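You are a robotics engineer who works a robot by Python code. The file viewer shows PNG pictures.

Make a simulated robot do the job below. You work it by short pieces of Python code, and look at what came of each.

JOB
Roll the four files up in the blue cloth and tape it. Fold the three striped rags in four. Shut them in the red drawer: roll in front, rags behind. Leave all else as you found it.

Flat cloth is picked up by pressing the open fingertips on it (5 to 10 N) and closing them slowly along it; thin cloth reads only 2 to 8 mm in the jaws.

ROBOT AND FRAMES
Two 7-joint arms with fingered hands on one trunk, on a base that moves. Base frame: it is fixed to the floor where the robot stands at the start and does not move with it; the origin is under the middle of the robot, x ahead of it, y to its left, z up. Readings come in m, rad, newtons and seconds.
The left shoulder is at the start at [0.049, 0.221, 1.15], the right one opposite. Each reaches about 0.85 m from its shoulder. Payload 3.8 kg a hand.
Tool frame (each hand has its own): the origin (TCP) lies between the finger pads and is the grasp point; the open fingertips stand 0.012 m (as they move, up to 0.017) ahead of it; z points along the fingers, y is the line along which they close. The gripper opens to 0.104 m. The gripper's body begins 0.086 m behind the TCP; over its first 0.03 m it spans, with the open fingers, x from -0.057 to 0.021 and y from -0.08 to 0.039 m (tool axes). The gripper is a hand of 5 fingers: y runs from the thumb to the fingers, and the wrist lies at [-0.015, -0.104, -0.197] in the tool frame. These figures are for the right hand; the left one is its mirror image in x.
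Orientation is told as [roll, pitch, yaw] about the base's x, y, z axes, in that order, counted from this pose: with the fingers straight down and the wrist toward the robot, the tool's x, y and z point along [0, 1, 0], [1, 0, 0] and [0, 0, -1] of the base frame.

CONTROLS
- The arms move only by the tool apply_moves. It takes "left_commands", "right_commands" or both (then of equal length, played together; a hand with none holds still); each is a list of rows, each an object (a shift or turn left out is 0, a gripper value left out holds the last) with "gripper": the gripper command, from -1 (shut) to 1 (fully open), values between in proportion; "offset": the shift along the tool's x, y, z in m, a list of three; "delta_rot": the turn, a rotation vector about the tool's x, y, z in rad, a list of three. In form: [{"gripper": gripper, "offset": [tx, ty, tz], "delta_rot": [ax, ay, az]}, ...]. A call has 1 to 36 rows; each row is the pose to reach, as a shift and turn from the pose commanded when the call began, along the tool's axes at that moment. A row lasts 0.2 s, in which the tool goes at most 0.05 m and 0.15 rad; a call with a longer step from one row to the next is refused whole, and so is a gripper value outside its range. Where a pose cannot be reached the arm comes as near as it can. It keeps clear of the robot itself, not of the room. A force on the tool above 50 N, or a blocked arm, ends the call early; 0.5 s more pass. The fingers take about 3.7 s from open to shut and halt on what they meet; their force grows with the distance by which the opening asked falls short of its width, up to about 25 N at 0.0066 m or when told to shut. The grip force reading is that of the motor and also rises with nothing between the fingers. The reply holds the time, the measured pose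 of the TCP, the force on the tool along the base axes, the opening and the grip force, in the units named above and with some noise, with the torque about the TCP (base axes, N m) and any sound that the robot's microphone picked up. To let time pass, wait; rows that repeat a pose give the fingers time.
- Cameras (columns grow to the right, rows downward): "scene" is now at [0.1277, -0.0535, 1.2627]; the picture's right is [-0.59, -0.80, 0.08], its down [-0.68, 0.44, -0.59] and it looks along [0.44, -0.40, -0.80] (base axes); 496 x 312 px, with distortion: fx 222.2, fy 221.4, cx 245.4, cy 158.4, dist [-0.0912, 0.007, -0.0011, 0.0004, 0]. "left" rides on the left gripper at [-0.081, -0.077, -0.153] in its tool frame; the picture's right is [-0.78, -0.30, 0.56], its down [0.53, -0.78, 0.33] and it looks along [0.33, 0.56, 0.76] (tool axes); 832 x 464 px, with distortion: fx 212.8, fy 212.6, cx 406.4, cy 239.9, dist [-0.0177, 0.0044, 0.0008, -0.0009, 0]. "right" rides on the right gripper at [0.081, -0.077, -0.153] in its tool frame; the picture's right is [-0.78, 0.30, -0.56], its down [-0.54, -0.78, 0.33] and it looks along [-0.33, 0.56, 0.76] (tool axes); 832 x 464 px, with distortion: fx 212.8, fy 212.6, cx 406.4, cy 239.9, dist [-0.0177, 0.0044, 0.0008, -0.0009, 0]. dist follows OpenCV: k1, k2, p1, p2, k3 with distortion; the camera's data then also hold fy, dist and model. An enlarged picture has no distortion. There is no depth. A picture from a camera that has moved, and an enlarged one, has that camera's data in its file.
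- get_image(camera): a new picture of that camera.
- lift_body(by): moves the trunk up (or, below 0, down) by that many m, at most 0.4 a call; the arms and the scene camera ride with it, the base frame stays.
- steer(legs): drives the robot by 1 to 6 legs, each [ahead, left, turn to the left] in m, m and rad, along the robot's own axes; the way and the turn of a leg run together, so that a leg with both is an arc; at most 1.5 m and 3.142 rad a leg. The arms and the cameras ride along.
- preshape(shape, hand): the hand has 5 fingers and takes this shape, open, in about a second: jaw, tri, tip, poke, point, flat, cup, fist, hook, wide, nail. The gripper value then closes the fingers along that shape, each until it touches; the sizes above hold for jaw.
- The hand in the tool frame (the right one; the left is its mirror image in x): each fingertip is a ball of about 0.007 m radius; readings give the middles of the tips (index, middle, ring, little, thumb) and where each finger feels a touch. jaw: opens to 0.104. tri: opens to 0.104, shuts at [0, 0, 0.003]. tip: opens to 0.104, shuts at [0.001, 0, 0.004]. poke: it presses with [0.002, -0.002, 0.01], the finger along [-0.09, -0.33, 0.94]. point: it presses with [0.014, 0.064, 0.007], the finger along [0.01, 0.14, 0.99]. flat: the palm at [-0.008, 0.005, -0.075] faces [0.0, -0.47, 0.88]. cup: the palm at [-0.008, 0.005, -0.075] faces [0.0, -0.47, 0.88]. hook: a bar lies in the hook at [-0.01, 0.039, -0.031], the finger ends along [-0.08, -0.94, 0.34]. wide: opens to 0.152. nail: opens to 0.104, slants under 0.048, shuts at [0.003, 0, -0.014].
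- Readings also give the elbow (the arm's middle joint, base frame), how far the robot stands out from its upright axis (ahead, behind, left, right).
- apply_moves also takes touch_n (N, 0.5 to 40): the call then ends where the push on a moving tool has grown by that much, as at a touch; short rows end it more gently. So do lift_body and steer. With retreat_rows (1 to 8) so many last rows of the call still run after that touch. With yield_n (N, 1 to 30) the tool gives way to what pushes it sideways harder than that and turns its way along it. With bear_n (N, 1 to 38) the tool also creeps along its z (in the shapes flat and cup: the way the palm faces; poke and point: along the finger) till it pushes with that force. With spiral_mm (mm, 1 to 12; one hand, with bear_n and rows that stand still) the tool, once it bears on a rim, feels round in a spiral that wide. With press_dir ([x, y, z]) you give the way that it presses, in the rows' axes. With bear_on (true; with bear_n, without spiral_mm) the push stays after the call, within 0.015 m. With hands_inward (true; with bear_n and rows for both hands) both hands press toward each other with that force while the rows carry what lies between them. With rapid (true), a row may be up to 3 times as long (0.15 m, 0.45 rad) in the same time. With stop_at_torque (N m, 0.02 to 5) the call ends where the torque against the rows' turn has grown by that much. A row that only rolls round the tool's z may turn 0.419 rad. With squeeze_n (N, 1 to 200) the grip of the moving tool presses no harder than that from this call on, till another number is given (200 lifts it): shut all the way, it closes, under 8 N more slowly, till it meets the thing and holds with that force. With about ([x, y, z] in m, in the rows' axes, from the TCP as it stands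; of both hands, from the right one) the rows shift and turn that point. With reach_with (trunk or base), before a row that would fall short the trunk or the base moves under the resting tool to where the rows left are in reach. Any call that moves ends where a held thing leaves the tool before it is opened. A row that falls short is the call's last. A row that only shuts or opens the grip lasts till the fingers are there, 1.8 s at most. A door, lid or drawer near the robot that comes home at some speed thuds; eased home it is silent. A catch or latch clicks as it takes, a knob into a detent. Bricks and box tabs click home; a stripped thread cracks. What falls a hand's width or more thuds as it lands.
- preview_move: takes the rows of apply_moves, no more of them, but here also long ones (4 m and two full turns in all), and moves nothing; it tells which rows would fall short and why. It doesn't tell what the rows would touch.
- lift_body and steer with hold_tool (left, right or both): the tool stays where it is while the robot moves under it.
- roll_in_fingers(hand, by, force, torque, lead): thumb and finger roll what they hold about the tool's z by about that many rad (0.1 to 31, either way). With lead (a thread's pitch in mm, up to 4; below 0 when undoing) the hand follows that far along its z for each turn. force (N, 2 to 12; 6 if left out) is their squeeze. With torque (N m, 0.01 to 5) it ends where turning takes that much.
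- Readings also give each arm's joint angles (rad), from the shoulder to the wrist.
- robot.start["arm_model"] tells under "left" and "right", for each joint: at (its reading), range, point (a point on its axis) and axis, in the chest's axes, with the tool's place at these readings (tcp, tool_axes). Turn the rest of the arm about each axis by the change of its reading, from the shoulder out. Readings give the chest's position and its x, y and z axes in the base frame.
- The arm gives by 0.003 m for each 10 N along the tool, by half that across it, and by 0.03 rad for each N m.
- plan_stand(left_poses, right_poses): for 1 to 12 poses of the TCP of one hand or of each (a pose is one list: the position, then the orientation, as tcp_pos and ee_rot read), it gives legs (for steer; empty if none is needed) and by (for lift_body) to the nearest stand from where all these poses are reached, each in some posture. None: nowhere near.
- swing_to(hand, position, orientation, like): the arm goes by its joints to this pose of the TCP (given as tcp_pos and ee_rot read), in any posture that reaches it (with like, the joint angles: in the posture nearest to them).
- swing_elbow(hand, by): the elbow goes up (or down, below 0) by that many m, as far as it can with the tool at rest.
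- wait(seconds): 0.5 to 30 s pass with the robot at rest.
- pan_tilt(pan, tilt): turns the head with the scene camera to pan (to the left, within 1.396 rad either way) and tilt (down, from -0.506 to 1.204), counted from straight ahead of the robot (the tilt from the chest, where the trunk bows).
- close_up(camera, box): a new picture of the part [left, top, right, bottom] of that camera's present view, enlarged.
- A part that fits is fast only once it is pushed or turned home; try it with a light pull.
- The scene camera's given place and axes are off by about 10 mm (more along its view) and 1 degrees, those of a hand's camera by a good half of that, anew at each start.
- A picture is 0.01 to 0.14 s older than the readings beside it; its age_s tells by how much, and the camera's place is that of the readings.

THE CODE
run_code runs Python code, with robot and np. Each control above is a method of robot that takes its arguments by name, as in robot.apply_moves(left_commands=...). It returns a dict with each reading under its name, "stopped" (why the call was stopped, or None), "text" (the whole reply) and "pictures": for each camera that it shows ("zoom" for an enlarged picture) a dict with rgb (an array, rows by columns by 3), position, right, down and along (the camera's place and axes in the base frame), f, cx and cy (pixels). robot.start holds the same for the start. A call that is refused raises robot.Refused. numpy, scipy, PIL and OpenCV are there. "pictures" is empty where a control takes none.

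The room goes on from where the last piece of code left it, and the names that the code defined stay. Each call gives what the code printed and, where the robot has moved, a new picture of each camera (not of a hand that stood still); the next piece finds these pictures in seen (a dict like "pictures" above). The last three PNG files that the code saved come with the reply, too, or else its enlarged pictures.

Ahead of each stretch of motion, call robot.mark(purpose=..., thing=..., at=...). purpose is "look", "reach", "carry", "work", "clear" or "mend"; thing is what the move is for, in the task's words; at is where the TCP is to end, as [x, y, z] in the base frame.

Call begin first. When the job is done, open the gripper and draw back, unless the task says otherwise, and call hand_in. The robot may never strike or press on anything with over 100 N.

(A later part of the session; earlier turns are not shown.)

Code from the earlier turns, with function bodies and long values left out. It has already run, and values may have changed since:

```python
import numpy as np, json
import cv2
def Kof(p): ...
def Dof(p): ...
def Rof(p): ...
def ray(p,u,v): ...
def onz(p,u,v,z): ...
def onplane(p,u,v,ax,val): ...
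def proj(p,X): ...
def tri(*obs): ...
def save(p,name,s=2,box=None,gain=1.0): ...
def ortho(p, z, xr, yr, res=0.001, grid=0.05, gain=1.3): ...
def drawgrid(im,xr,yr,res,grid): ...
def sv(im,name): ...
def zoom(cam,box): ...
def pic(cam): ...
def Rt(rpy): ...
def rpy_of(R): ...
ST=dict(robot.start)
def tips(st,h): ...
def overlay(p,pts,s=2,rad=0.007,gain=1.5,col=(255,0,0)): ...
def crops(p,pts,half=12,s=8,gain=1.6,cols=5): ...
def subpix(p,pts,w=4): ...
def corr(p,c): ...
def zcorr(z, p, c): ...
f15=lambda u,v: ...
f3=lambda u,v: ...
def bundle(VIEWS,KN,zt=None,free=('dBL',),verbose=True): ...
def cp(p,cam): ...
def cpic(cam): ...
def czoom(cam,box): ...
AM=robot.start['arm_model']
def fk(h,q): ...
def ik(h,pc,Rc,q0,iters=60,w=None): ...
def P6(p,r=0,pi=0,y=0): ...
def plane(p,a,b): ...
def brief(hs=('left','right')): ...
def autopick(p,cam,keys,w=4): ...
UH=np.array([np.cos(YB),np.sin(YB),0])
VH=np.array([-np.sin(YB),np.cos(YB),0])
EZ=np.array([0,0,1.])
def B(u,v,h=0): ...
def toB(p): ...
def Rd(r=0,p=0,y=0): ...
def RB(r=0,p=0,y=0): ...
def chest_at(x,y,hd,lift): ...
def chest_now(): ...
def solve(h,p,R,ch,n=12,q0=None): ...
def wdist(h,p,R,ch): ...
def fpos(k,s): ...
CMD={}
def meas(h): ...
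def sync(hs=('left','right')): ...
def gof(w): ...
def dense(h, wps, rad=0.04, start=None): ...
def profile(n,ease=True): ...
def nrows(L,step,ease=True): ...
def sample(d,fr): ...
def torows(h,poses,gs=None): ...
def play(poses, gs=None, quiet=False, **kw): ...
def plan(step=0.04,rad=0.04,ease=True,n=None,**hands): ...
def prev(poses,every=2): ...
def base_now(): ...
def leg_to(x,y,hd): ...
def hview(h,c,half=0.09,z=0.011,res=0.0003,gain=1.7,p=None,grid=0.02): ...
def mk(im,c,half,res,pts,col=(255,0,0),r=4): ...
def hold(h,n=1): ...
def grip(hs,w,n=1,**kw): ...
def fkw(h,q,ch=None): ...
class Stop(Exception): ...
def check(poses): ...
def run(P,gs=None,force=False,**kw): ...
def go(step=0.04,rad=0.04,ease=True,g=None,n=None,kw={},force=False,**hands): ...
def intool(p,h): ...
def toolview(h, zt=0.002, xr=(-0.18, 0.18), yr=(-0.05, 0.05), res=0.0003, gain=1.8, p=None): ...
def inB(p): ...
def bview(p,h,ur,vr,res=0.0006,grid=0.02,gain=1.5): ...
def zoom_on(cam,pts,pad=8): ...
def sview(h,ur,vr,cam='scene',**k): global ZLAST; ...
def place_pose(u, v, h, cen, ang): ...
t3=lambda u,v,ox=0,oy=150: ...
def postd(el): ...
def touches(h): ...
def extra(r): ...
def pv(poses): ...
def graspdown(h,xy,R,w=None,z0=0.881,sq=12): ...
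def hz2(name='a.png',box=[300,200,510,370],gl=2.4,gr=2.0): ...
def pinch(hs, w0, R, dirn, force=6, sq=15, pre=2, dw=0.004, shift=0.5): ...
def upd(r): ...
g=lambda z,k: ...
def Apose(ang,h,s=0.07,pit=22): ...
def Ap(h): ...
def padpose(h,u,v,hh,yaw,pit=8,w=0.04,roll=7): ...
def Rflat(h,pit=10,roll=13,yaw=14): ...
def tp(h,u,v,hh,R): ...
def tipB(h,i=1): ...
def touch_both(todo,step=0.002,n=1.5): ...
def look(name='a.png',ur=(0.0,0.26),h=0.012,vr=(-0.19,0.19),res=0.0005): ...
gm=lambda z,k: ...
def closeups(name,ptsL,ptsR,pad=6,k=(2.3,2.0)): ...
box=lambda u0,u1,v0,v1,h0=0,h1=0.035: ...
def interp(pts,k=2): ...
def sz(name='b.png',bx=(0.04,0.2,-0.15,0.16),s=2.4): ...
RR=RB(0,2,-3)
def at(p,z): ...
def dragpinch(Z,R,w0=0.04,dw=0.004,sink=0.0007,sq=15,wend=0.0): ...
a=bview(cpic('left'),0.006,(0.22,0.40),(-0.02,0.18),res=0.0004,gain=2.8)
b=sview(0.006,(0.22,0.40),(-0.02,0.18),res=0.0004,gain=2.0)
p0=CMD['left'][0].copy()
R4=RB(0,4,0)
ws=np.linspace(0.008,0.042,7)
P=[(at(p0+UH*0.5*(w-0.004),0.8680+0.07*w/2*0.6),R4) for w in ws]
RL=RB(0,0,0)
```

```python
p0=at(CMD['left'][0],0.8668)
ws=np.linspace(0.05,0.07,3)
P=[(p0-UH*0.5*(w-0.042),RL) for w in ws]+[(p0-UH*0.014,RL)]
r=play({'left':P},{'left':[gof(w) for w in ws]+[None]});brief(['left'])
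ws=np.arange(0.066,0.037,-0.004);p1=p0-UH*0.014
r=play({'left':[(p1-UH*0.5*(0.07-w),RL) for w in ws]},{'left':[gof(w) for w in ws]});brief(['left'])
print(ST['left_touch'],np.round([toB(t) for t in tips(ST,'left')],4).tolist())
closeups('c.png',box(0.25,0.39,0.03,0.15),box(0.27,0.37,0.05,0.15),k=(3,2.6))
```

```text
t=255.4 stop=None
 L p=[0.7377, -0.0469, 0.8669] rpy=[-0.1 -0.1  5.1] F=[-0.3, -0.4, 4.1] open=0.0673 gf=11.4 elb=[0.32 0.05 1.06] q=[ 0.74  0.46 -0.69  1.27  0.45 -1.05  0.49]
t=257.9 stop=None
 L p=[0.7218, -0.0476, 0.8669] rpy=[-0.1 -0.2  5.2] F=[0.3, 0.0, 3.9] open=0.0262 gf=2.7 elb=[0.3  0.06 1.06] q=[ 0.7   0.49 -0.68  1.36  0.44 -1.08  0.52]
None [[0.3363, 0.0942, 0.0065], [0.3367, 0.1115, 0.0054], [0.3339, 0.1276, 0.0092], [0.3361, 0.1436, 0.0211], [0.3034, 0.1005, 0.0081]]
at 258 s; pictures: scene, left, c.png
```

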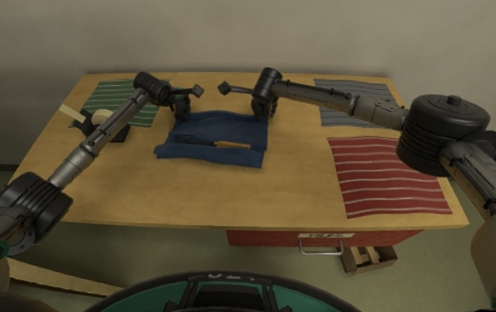

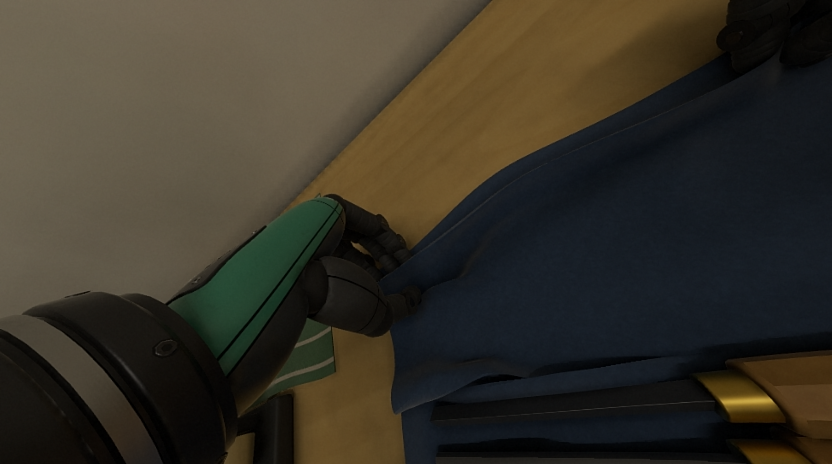

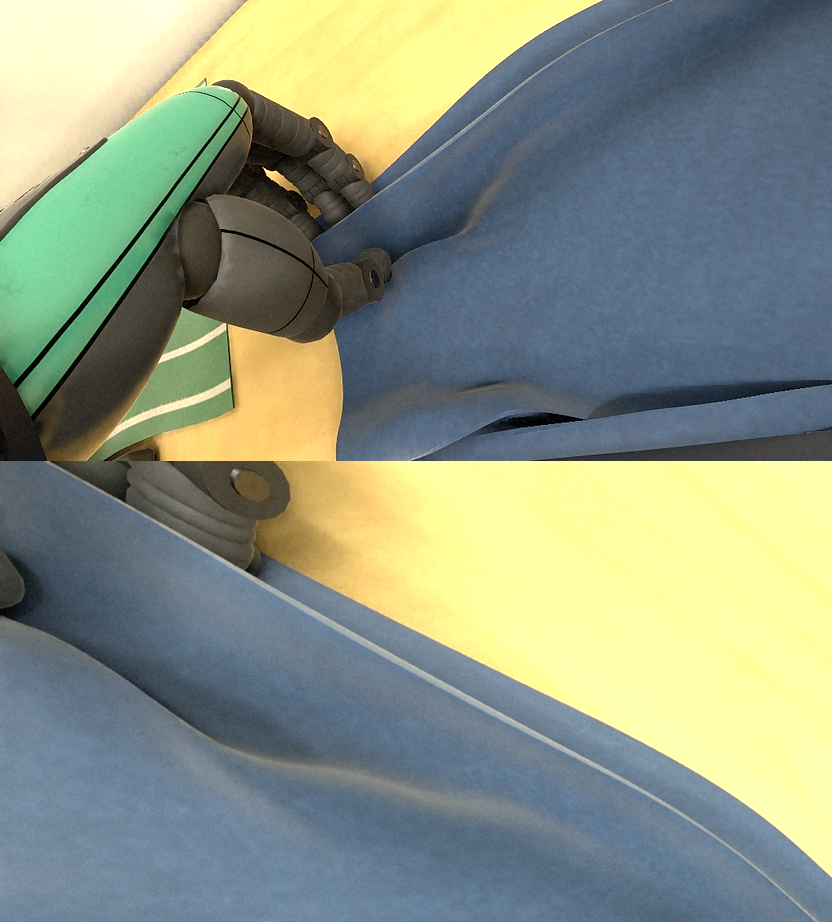

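```python
p1=at(CMD['left'][0],0.8672)
ws=[0.02,0.016,0.012,0.008,0.004,0,0,0]
r=play({'left':[(p1,RL)]*len(ws)},{'left':[gof(w) for w in ws]},squeeze_n=15);brief()
print(ST['left_touch'],np.round([toB(t) for t in tips(ST,'left')],4).tolist())
hz2()
```

```text
> left_mean force: [0.0, -0.18, 3.11]
  > right_mean force: [-0.26, 0.53, 3.24]
t=260.4 stop=None
 L p=[0.7211, -0.0476, 0.8671] rpy=[-0.2 -0.2  5.2] F=[0.0, 0.5, 3.8] open=0.0071 gf=15.1 elb=[0.3  0.06 1.06] q=[ 0.7   0.5  -0.68  1.36  0.44 -1.08  0.52]
 R p=[0.7439, -0.2845, 0.8722] rpy=[0.1 1.6 2.4] F=[0.0, 0.3, 3.3] open=0.0026 gf=15.3 elb=[ 0.45 -0.55  1.16] q=[ 1.3   0.3  -1.64  1.17  0.76 -1.01  1.21]
None [[0.3271, 0.0953, 0.0054], [0.3244, 0.1114, 0.0074], [0.3232, 0.1284, 0.0092], [0.3248, 0.144, 0.0213], [0.314, 0.0992, 0.0092]]
at 260 s; pictures: scene, left, a.png
```

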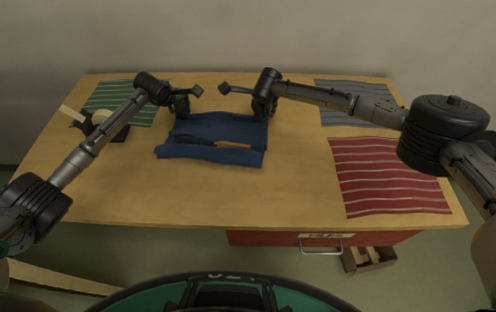

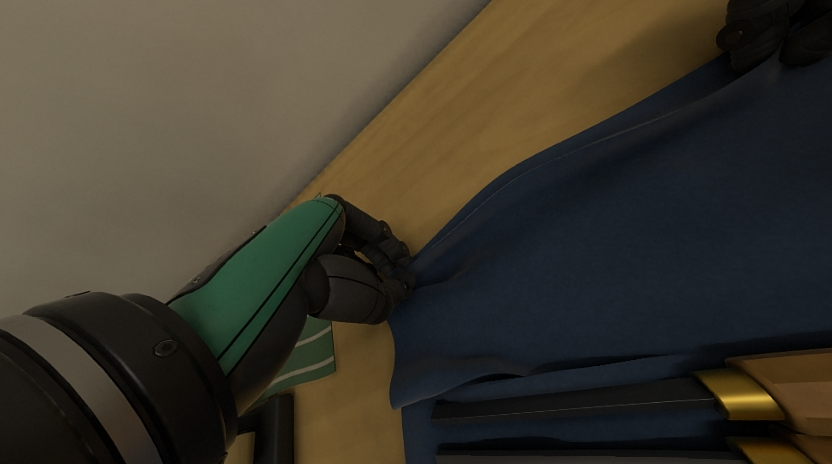

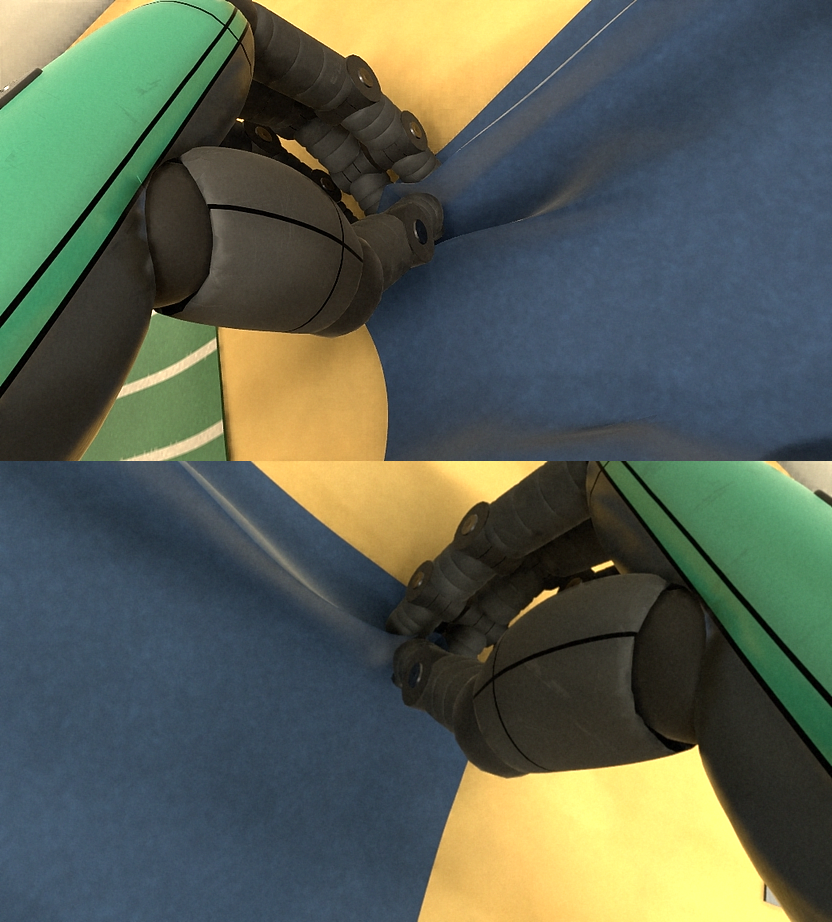

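```python
robot.mark(purpose='work',thing='wrap the blue cloth over the files',at=B(0.175,0.113,0.08).tolist())
RL=RB(0,0,-2);RR=RB(0,0,-3)
go(step=0.016,rad=0.03,left=[(B(0.316,0.101,0.045),RB()),(B(0.275,0.105,0.095),RL),(B(0.225,0.11,0.108),RL),(B(0.185,0.114,0.092),RL)],
   right=[(B(0.316,-0.138,0.048),RR),(B(0.268,-0.133,0.095),RR),(B(0.212,-0.128,0.108),RR),(B(0.170,-0.124,0.092),RR)]);brief()
hz2(box=[250,150,650,450])
Z=sz('b.png',(0.08,0.3,-0.2,0.2),2)
```

```text
t=263.9 stop=None
 L p=[0.5882, -0.0462, 0.9482] rpy=[-0.2 -0.2  3.3] F=[0.1, -0.6, 0.0] open=0.0061 gf=15.0 elb=[0.21 0.14 1.08] q=[ 0.41  0.86 -0.52  2.08  0.55 -1.33  0.7 ]
 R p=[0.5963, -0.2864, 0.9494] rpy=[-0.2 -0.2  2.2] F=[-0.1, 0.1, -0.2] open=0.0024 gf=15.5 elb=[ 0.44 -0.63  1.19] q=[ 1.37  0.56 -1.64  1.95  0.65 -1.42  1.55]
at 264 s; pictures: scene, right, left, a.png, b.png
```

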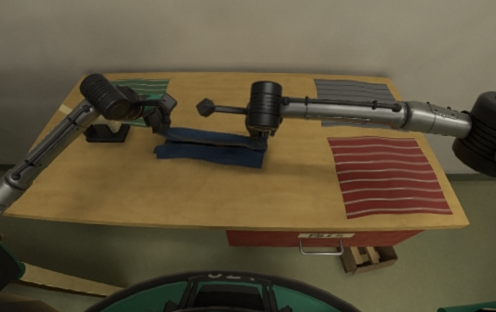

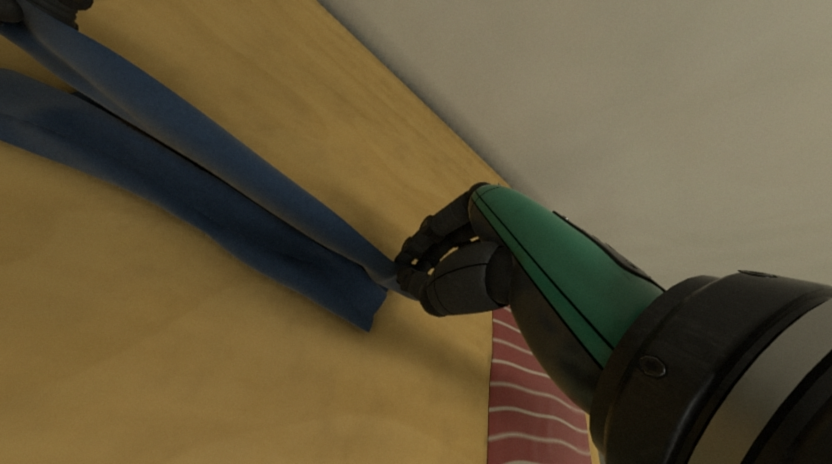

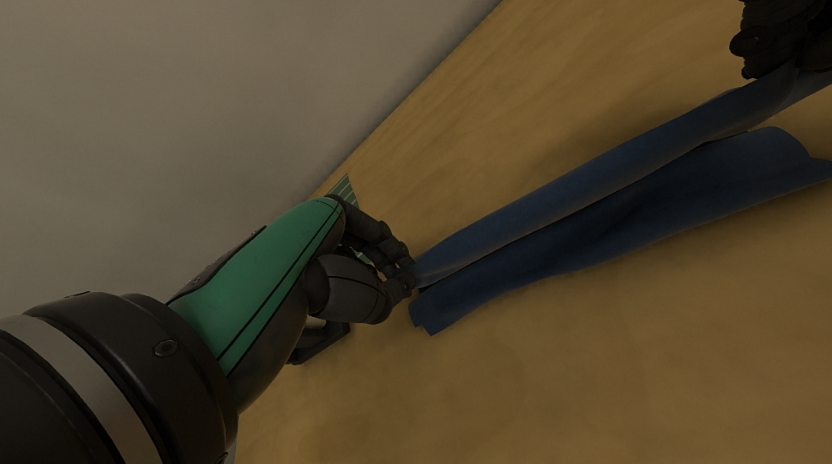

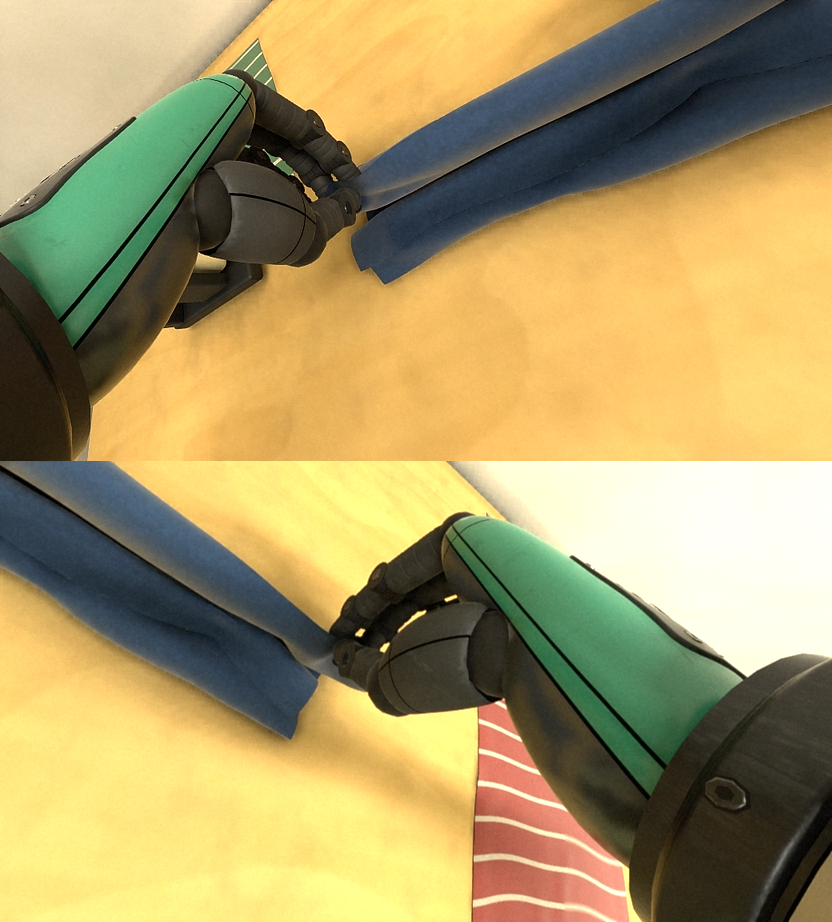

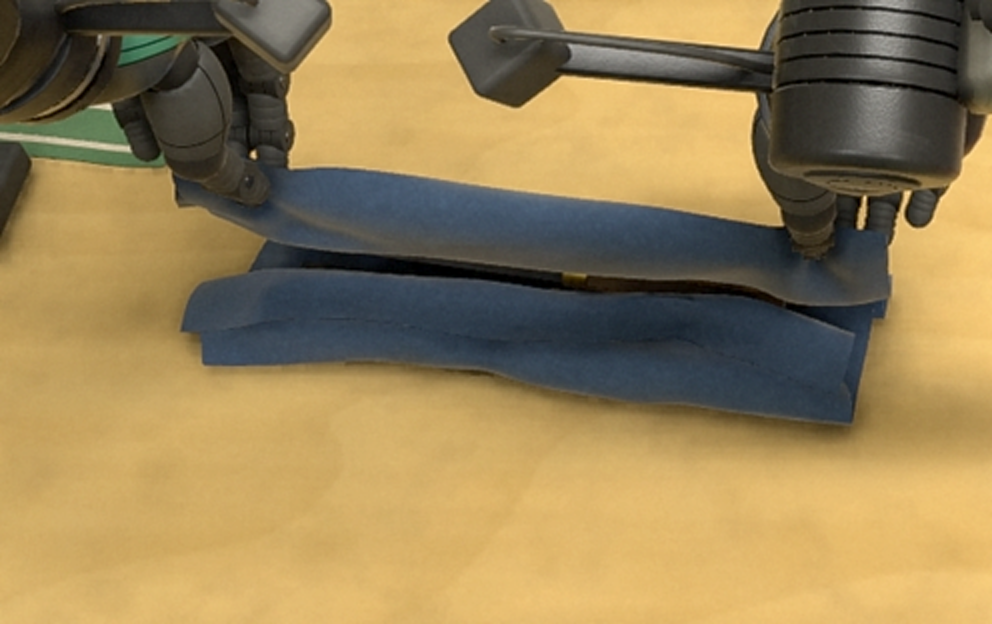

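```python
Z0=sview(0.015,(0.06,0.28),(-0.2,0.2),res=0.0005,gain=1.7)
robot.mark(purpose='work',thing='wrap the blue cloth over the files',at=B(0.135,0.117,0.065).tolist())
go(step=0.012,rad=0.03,left=[(B(0.155,0.116,0.08),RL),(B(0.135,0.118,0.062),RL)],right=[(B(0.14,-0.122,0.08),RR),(B(0.118,-0.12,0.063),RR)]);brief()
hz2(box=[250,150,650,450])
Z1=sview(0.015,(0.06,0.28),(-0.2,0.2),res=0.0005,gain=1.7);sv(np.vstack([Z0,Z1]),'b.png')
```

```text
t=265.8 stop=None
 L p=[0.5382, -0.0461, 0.9183] rpy=[-0.2 -0.2  3.3] F=[0.2, -0.6, 0.1] open=0.0061 gf=15.1 elb=[0.17 0.16 1.08] q=[ 0.2   0.97 -0.48  2.22  0.48 -1.24  0.8 ]
 R p=[0.5439, -0.2872, 0.9202] rpy=[-0.2 -0.2  2.3] F=[0.4, 0.2, -0.3] open=0.0024 gf=14.7 elb=[ 0.44 -0.63  1.17] q=[ 1.32  0.56 -1.72  2.07  0.55 -1.48  1.68]
at 266 s; pictures: scene, right, left, a.png, b.png
```

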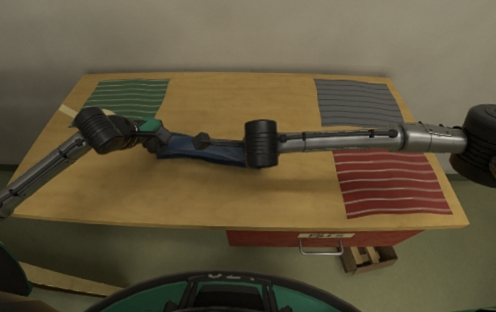

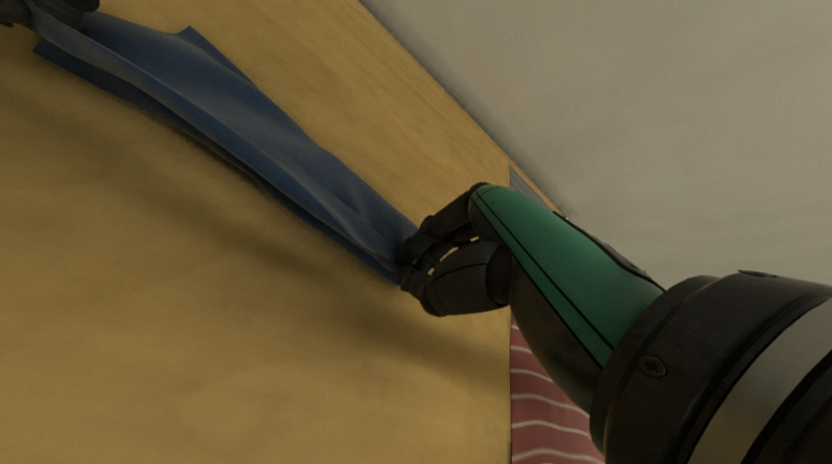

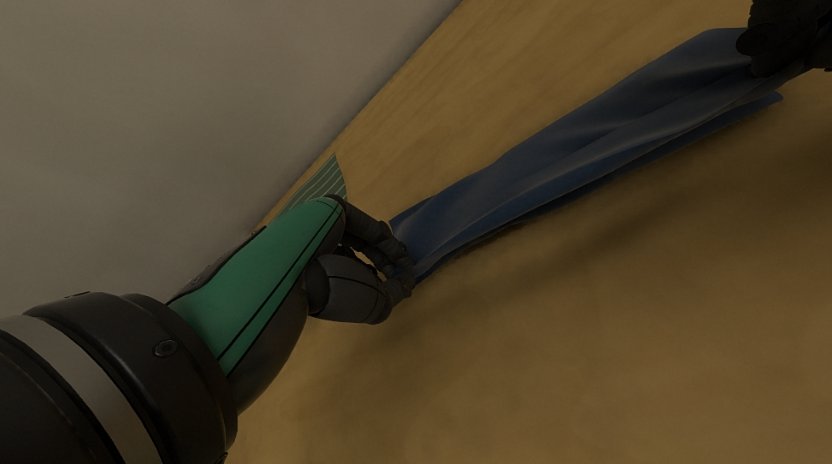

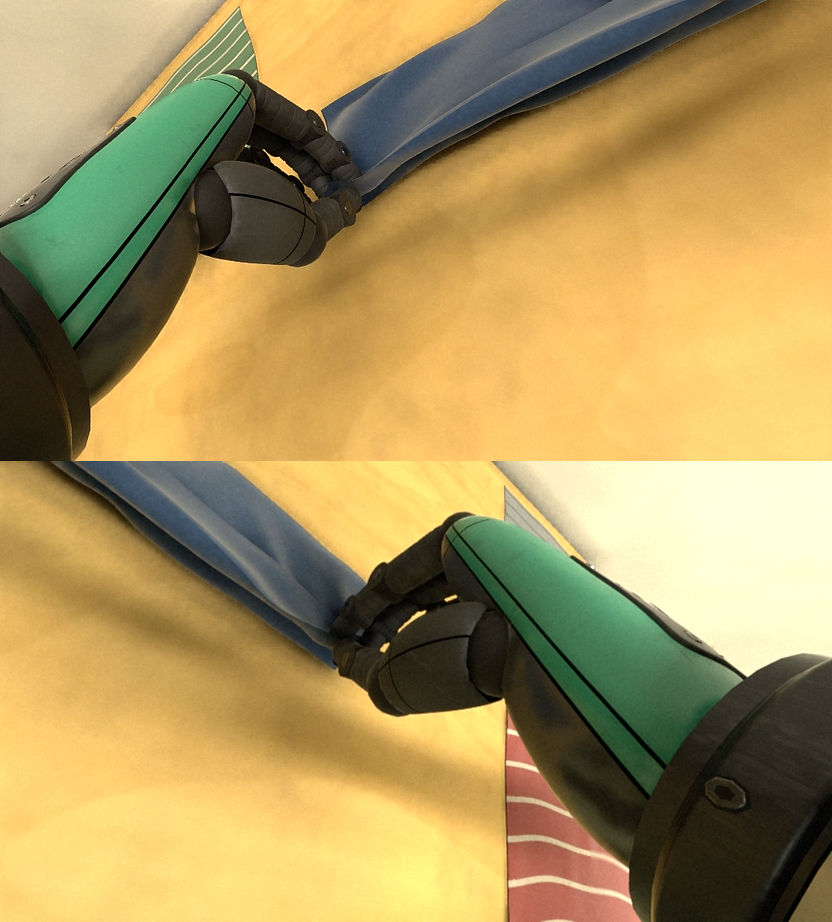

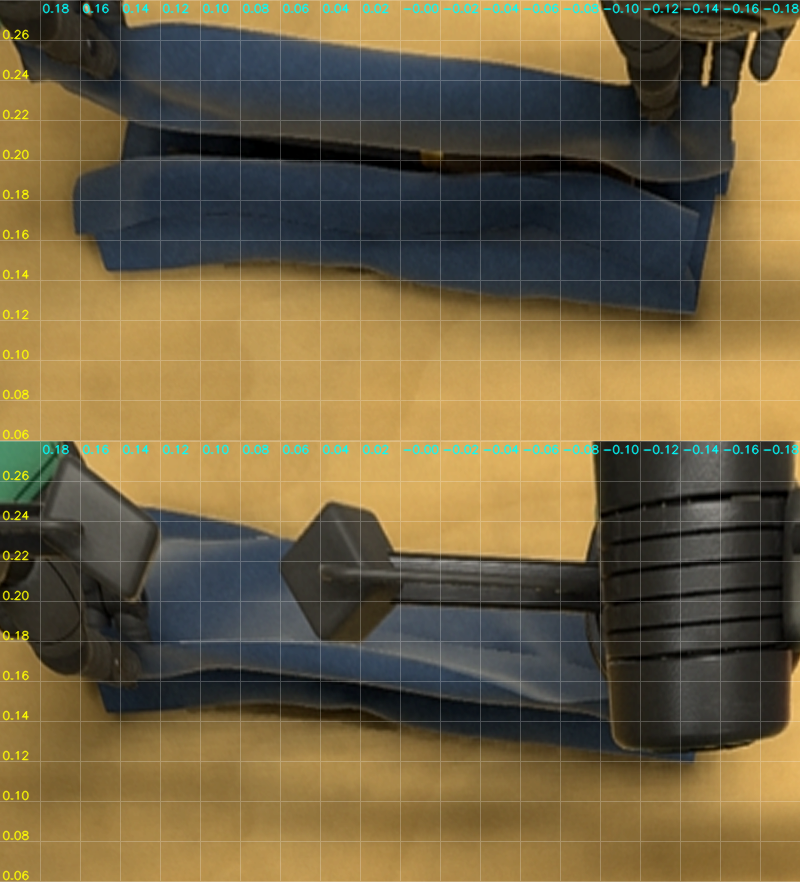

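```python
robot.mark(purpose='work',thing='wrap the blue cloth over the files',at=B(0.10,0.119,0.04).tolist())
RL=RB(0,-15,-3);RR=RB(0,-15,-3)
go(step=0.008,rad=0.02,left=[(B(0.102,0.119,0.040),RL)],right=[(B(0.100,-0.119,0.042),RR)]);brief()
hz2(box=[200,50,650,400])
Z1=sview(0.015,(0.06,0.28),(-0.2,0.2),res=0.0005,gain=1.7);sv(Z1,'b.png')
```

```text
t=268.5 stop=None
 L p=[0.5047, -0.0487, 0.8957] rpy=[  0.1 -14.9   2.3] F=[0.6, -0.7, 0.0] open=0.0061 gf=14.8 elb=[0.1  0.17 1.11] q=[-0.2   1.09 -0.41  2.35 -0.01 -0.93  1.1 ]
 R p=[0.5263, -0.2877, 0.8989] rpy=[  0.1 -15.2   2.3] F=[0.0, 0.3, -0.1] open=0.0022 gf=15.0 elb=[ 0.43 -0.62  1.15] q=[ 1.23  0.53 -1.88  2.14  0.12 -1.6   1.87]
at 269 s; pictures: scene, right, left, a.png, b.png
```

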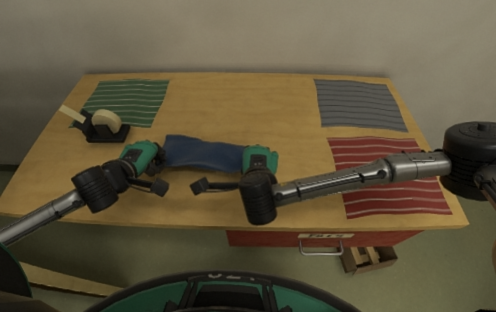

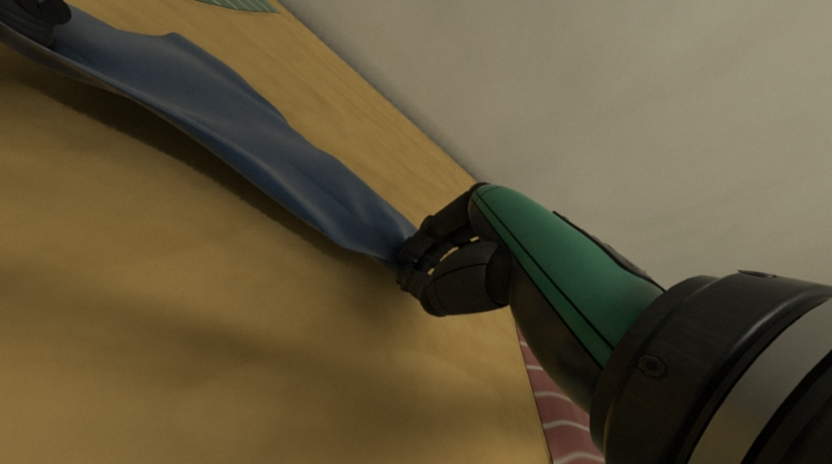

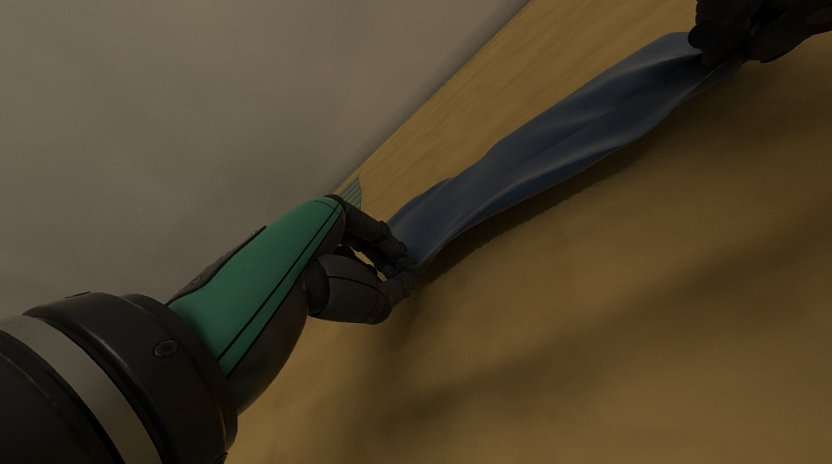

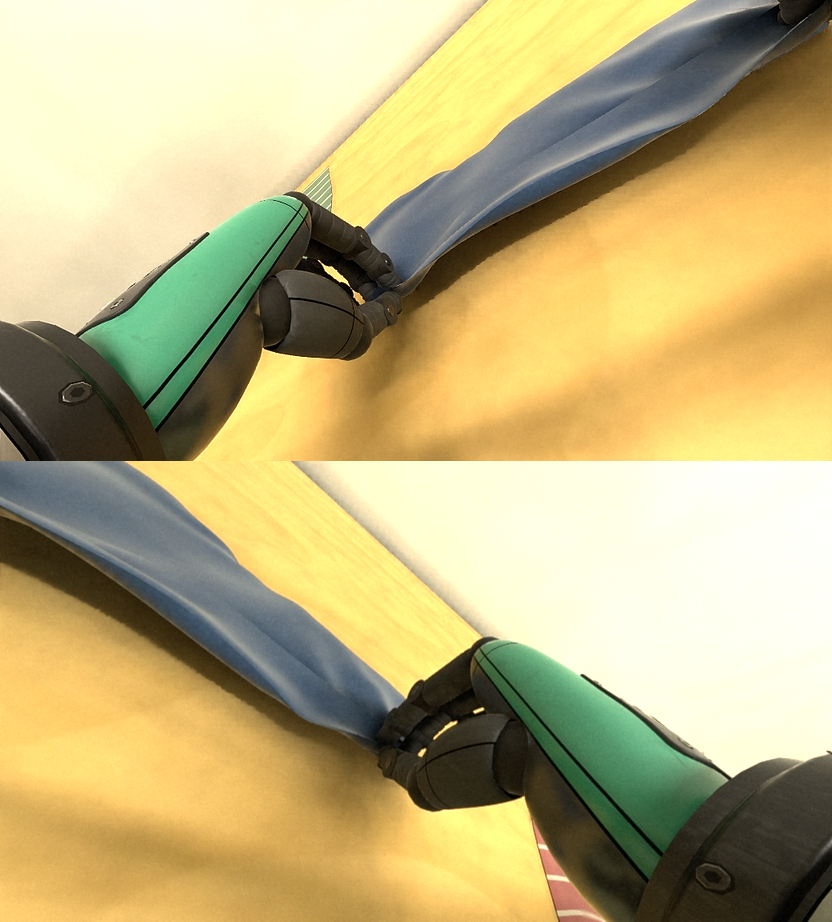

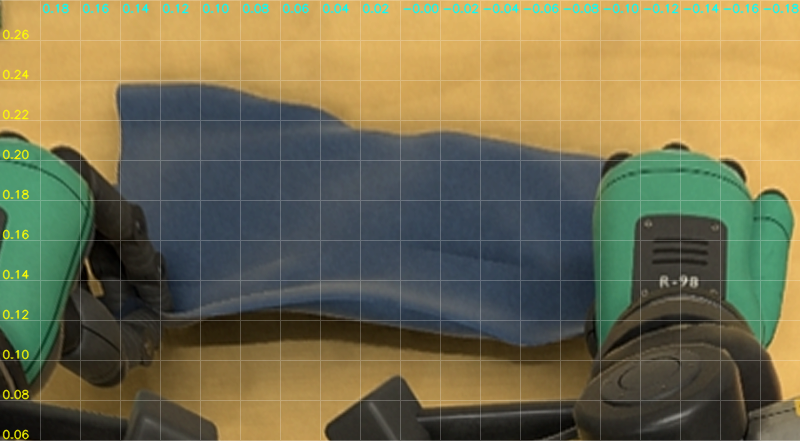

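```python
go(step=0.006,rad=0.02,left=[(B(0.082,0.120,0.028),RL)],right=[(B(0.101,-0.118,0.030),RR)]);brief()
robot.mark(purpose='clear',thing='edge of the blue cloth',at=B(0.11,0.12,0.09).tolist())
grip(['left','right'],0.035,1);brief()
go(step=0.02,rad=0.03,left=[(B(0.085,0.12,0.06),RL),(B(0.17,0.118,0.10),RB(0,0,-3))],right=[(B(0.103,-0.118,0.062),RR),(B(0.16,-0.118,0.10),RB(0,0,-3))],g={'left':0.06,'right':0.06});brief()
hz2(box=[250,150,650,450])
Z1=sview(0.015,(0.02,0.28),(-0.2,0.2),res=0.0004,gain=1.7);sv(Z1,'b.png')
```

```text
t=270.0 stop=None
 L p=[0.4844, -0.049, 0.8834] rpy=[  0.1 -14.9   2.3] F=[0.3, -0.3, 0.2] open=0.0061 gf=14.9 elb=[0.09 0.17 1.11] q=[-0.3   1.11 -0.38  2.37 -0.1  -0.91  1.16]
 R p=[0.5271, -0.2864, 0.8869] rpy=[  0.1 -15.1   2.3] F=[-0.4, 0.1, -0.1] open=0.0022 gf=15.4 elb=[ 0.43 -0.62  1.15] q=[ 1.23  0.52 -1.91  2.11  0.11 -1.58  1.9 ]
  > left_mean force: [0.33, -0.34, 0.15]
  > right_mean force: [-0.27, 0.07, -0.07]
t=271.2 stop=None
 L p=[0.4846, -0.049, 0.8834] rpy=[  0.2 -14.9   2.3] F=[0.4, -0.2, 0.0] open=0.0355 gf=0.1 elb=[0.09 0.17 1.11] q=[-0.3   1.11 -0.38  2.37 -0.1  -0.91  1.16]
 R p=[0.527, -0.2864, 0.887] rpy=[  0.1 -15.1   2.3] F=[-0.3, 0.1, -0.1] open=0.0332 gf=0.1 elb=[ 0.43 -0.62  1.15] q=[ 1.23  0.52 -1.91  2.12  0.11 -1.58  1.9 ]
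t=273.2 stop=None
 L p=[0.5731, -0.0432, 0.9566] rpy=[-0.2  0.1  2.4] F=[0.1, -0.4, 0.1] open=0.0592 gf=0.0 elb=[0.2  0.15 1.09] q=[ 0.38  0.92 -0.5   2.13  0.59 -1.33  0.71]
 R p=[0.5859, -0.2807, 0.9578] rpy=[-0.1 -0.2  2.3] F=[-0.1, -0.1, -0.3] open=0.0604 gf=0.1 elb=[ 0.44 -0.62  1.19] q=[ 1.38  0.55 -1.64  1.98  0.66 -1.46  1.57]
at 273 s; pictures: scene, right, left, a.png, b.png
```

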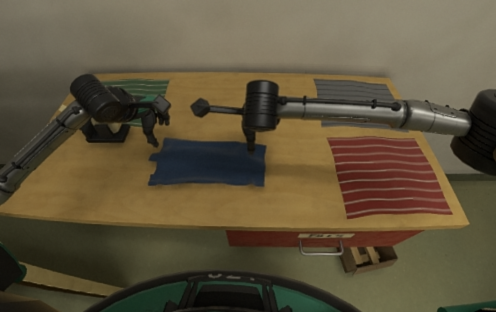

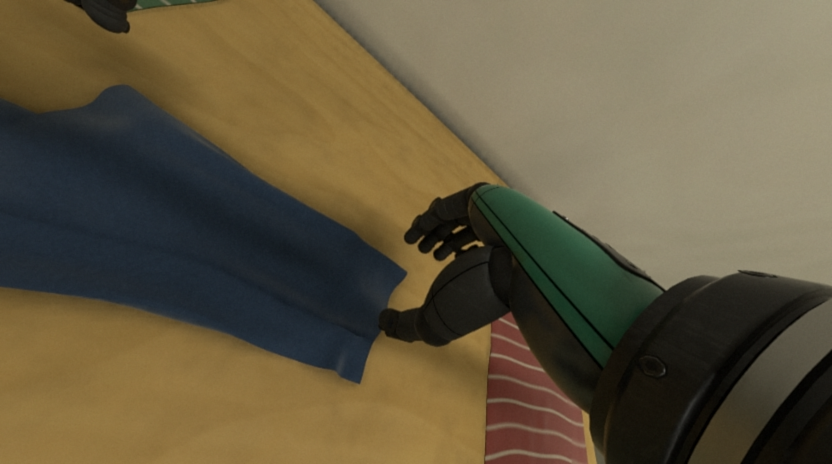

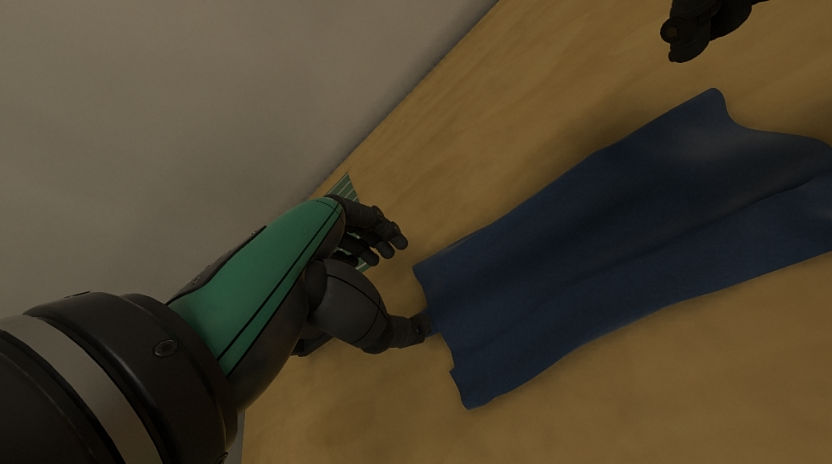

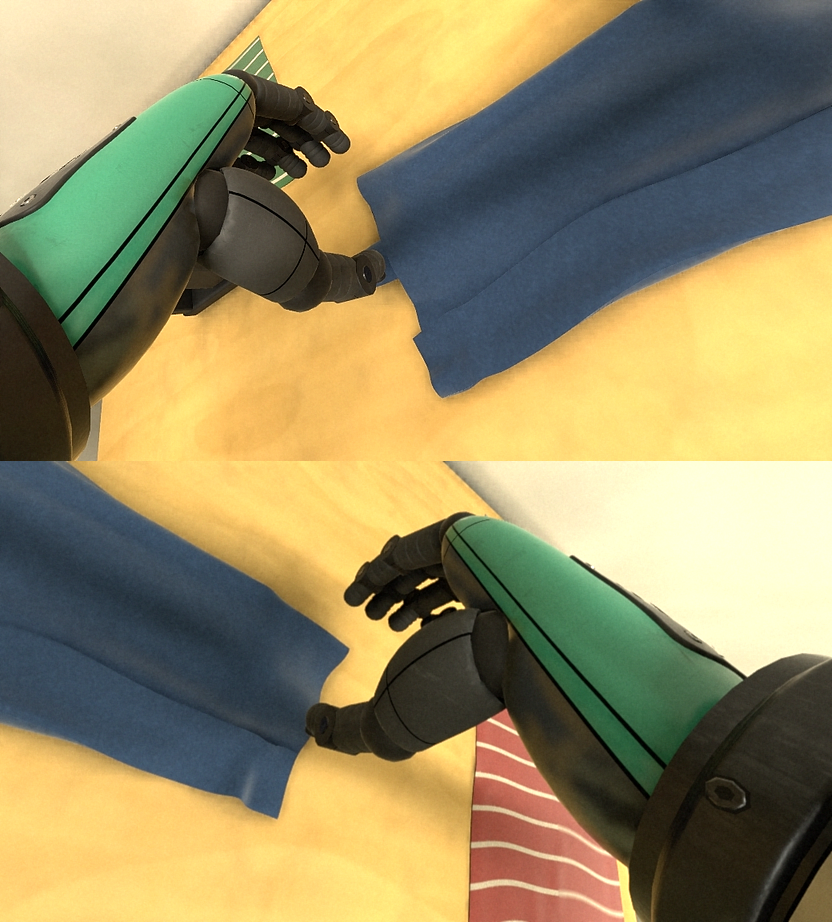

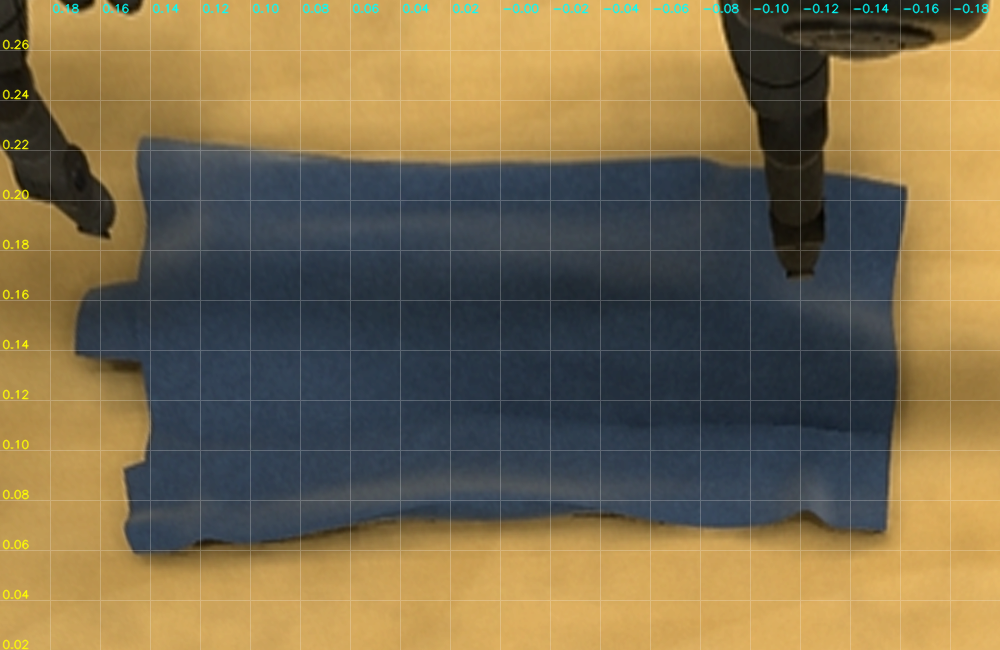

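```python
def sweep(ps,ur,vr,hs,res=0.001,win=15):
    # plane sweep between two (or more) pictures, bench frame
    best=None;C=[]
    for hh in hs:
        I=[]
        for p in ps:
            g=ortho(inB(p),hh,ur,vr,res=res,grid=0,gain=1.0).astype(np.float32).sum(2)
            g=np.log(g+8);g=cv2.GaussianBlur(g,(0,0),0.7)-cv2.GaussianBlur(g,(0,0),4);I.append(g)
        bl=lambda x:cv2.GaussianBlur(x,(0,0),sigmaX=win,sigmaY=win/5)
        c=0;n=0
        for i in range(len(I)):
            for j in range(i):
                c=c+bl(I[i]*I[j])/np.sqrt(bl(I[i]**2)*bl(I[j]**2)+1e-12);n+=1
        C.append(c/n)
    return np.array(C)
pts=box(0.05,0.24,-0.1,0.1)
zl=zoom_on('left',pts,2);zr=zoom_on('right',pts,2)
hs=np.arange(-0.006,0.056,0.001)
C=sweep([zl,zr],(0.04,0.24),(-0.12,0.12),hs,res=0.0005,win=25)
rows=[]
for v in(0.08,0.04,0,-0.04,-0.08):
    j=int((0.12-v)/0.0005);s=C[::-1,::-1,j]
    s=cv2.resize(np.clip(s*400,0,255).astype(np.uint8),(1000,len(hs)*5//2*1));rows.append(cv2.cvtColor(s,cv2.COLOR_GRAY2RGB));rows.append(np.full((3,1000,3),(255,0,0),np.uint8))
im=np.vstack(rows).copy()
for u in np.arange(0.04,0.24,0.02): x=int((u-0.04)*5000);cv2.line(im,(x,0),(x,im.shape[0]),(0,90,0),1);cv2.putText(im,'%.2f'%u,(x+2,12),0,0.45,(255,255,0))
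sv(im,'a.png')
sv(np.vstack([gm(zl,3),gm(zr,2.6)]),'c.png')
```

```text
at 273 s; pictures: a.png, c.png
```

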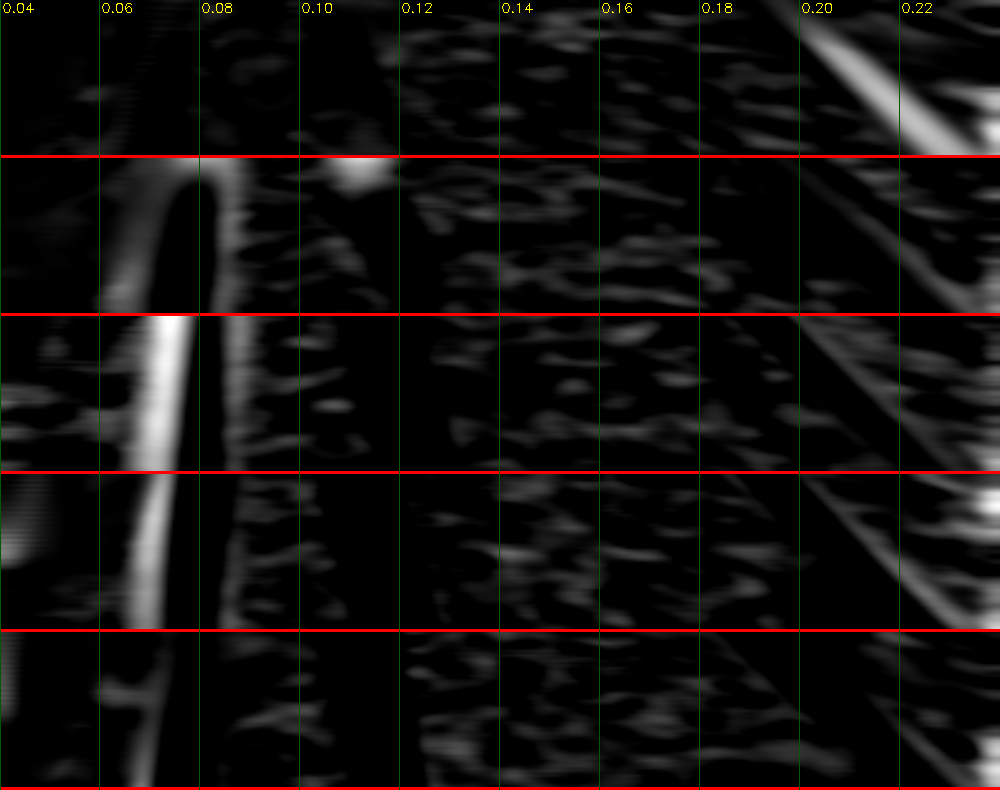

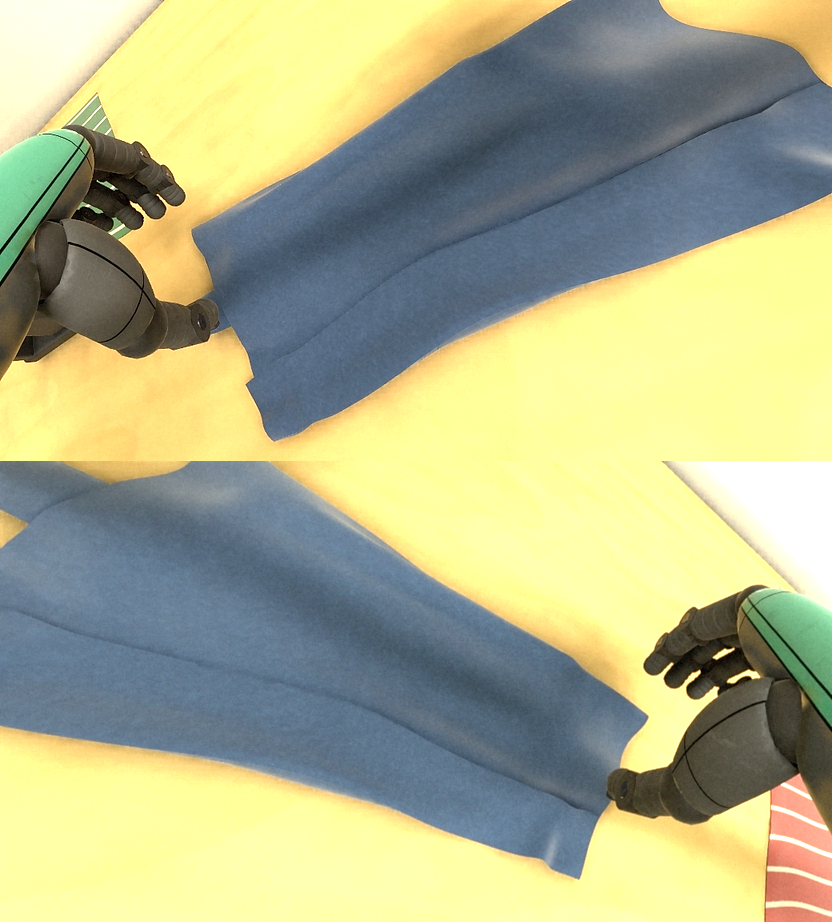

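```python
ch=chest_now()
print(np.round(AM['left']['range'],2).tolist())
for h,v,s in(('left',0.08,1),('right',-0.075,-1)):
    q=ST[h+'_joint angles']
    for pit in(-25,0,20,40,55,70,85):
        p=B(0.175,v,0.015+max(pit,0)*0.0004);R=RB(-s*17,pit,-3)
        S=solve(h,p,R,ch,n=6,q0=q)
        S=[x for x in S if x[1][5]<0]
        print(h,pit,round(wdist(h,p,R,ch),3),[(round(a,2),np.round(qq,1).tolist(),np.round(e,2).tolist()) for a,qq,e in S][:1])
        if S:q=S[0][1]
for pit in (50,60,70,80):
    P=plan(0.04,0.02,True,None,left=[(B(0.175,0.08,0.06),RB(-17,0,-3)),(B(0.175,0.08,0.045),RB(-17,pit,-3))],right=[(B(0.169,-0.075,0.06),RB(17,0,-3)),(B(0.169,-0.075,0.045),RB(17,pit,-3))])
    print(pit,check(P))
```

```text
[[-1.15, 2.97], [-0.4, 2.57], [-2.57, 2.57], [0.03, 2.51], [-2.86, 2.86], [-2.01, 2.01], [-3.0, 3.0]]
left -25 0.382 [(0.5, [-0.1, 0.8, -0.4, 2.0, 0.1, -0.5, 0.9], [0.11, 0.12, 1.04])]
left 0 0.4 [(0.57, [0.3, 0.9, -0.6, 1.9, 0.7, -0.9, 0.8], [0.19, 0.15, 1.08])]
left 20 0.448 [(0.76, [0.6, 0.8, -0.7, 1.7, 1.0, -1.2, 0.7], [0.25, 0.13, 1.08])]
left 40 0.514 [(0.44, [0.8, 0.6, -0.8, 1.4, 1.2, -1.6, 0.6], [0.3, 0.09, 1.09])]
left 55 0.567 [(0.39, [1.1, 0.6, -1.2, 1.0, 1.5, -1.6, 0.6], [0.36, 0.07, 1.14])]
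left 70 0.618 [(0.24, [1.4, -0.2, 2.1, 0.4, -1.9, -1.8, -0.0], [0.42, -0.08, 1.18])]
left 85 0.665 []
right -25 0.417 [(0.64, [1.1, 0.5, -1.8, 1.9, -0.2, -1.2, 2.1], [0.41, -0.62, 1.12])]
right 0 0.431 [(0.71, [1.2, 0.5, -1.7, 1.8, 0.4, -1.0, 1.8], [0.43, -0.62, 1.15])]
right 20 0.473 [(0.87, [1.3, 0.5, -1.7, 1.6, 1.0, -1.0, 1.5], [0.44, -0.6, 1.17])]
right 40 0.534 [(0.75, [1.3, 0.3, -1.6, 1.3, 1.5, -1.2, 1.1], [0.45, -0.57, 1.17])]
right 55 0.584 [(0.58, [1.3, 0.2, -1.6, 0.9, 1.7, -1.4, 0.9], [0.45, -0.52, 1.17])]
right 70 0.633 []
right 85 0.678 []
50 True
60 True
70 True
PREVIEW 15 rows: ['left hand would fall short: row 14, 15 (row 14: the arm is stretched; short by 0.002 m and 0.087 rad; the last pose is in reach with the trunk moved by -0.15 m; with reach_with the robot looks for a place from which the rows are in reach)', 'right hand would fall short: row 14, 15 (row 14: the arm is stretched; short by 0.003 m and 0.122 rad; the last pose is in reach with the trunk moved by -0.2 m; with reach_with the robot looks for a place from which the rows are in reach)']
80 False
at 273 s; pictures: scene
```

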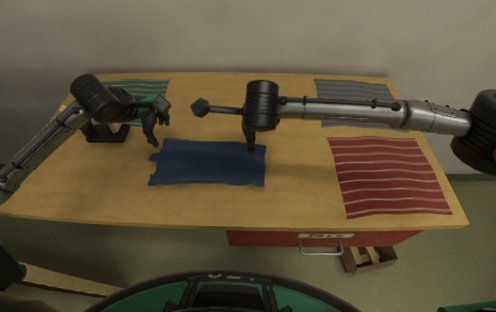

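```python
def sideview(p,v,ur,hr,res=0.0003,gain=2.5):
    us=np.arange(ur[0],ur[1],res);hh=np.arange(hr[1],hr[0],-res);U,H=np.meshgrid(us,hh)
    P=B(0,0,0)+U.ravel()[:,None]*UH+v*VH+H.ravel()[:,None]*EZ
    uv=proj(p,P).reshape(U.shape+(2,)).astype(np.float32)
    im=cv2.remap(np.ascontiguousarray(p['rgb']),uv[...,0],uv[...,1],cv2.INTER_CUBIC);im=np.clip(im*float(gain),0,255).astype(np.uint8).copy()
    for u in np.arange(np.ceil(ur[0]/0.02)*0.02,ur[1],0.02): x=int((u-ur[0])/res);cv2.line(im,(x,0),(x,im.shape[0]),(160,160,160),1);cv2.putText(im,'%.2f'%u,(x+2,12),0,0.45,(255,0,0))
    for z in np.arange(np.ceil(hr[0]/0.02)*0.02,hr[1],0.02): y=int((hr[1]-z)/res);cv2.line(im,(0,y),(im.shape[1],y),(160,160,160),1);cv2.putText(im,'%.2f'%z,(2,y-2),0,0.45,(255,0,0))
    return im
a=sideview(cpic('left'),-0.155,(0.03,0.27),(-0.03,0.07),gain=2.8);b=sideview(cpic('right'),0.14,(0.03,0.27),(-0.03,0.07),gain=2.4)
sv(np.vstack([a,b]),'a.png')
Z=sz('b.png',(0.05,0.24,-0.18,0.19),2)
```

```text
at 273 s; pictures: a.png, b.png
```

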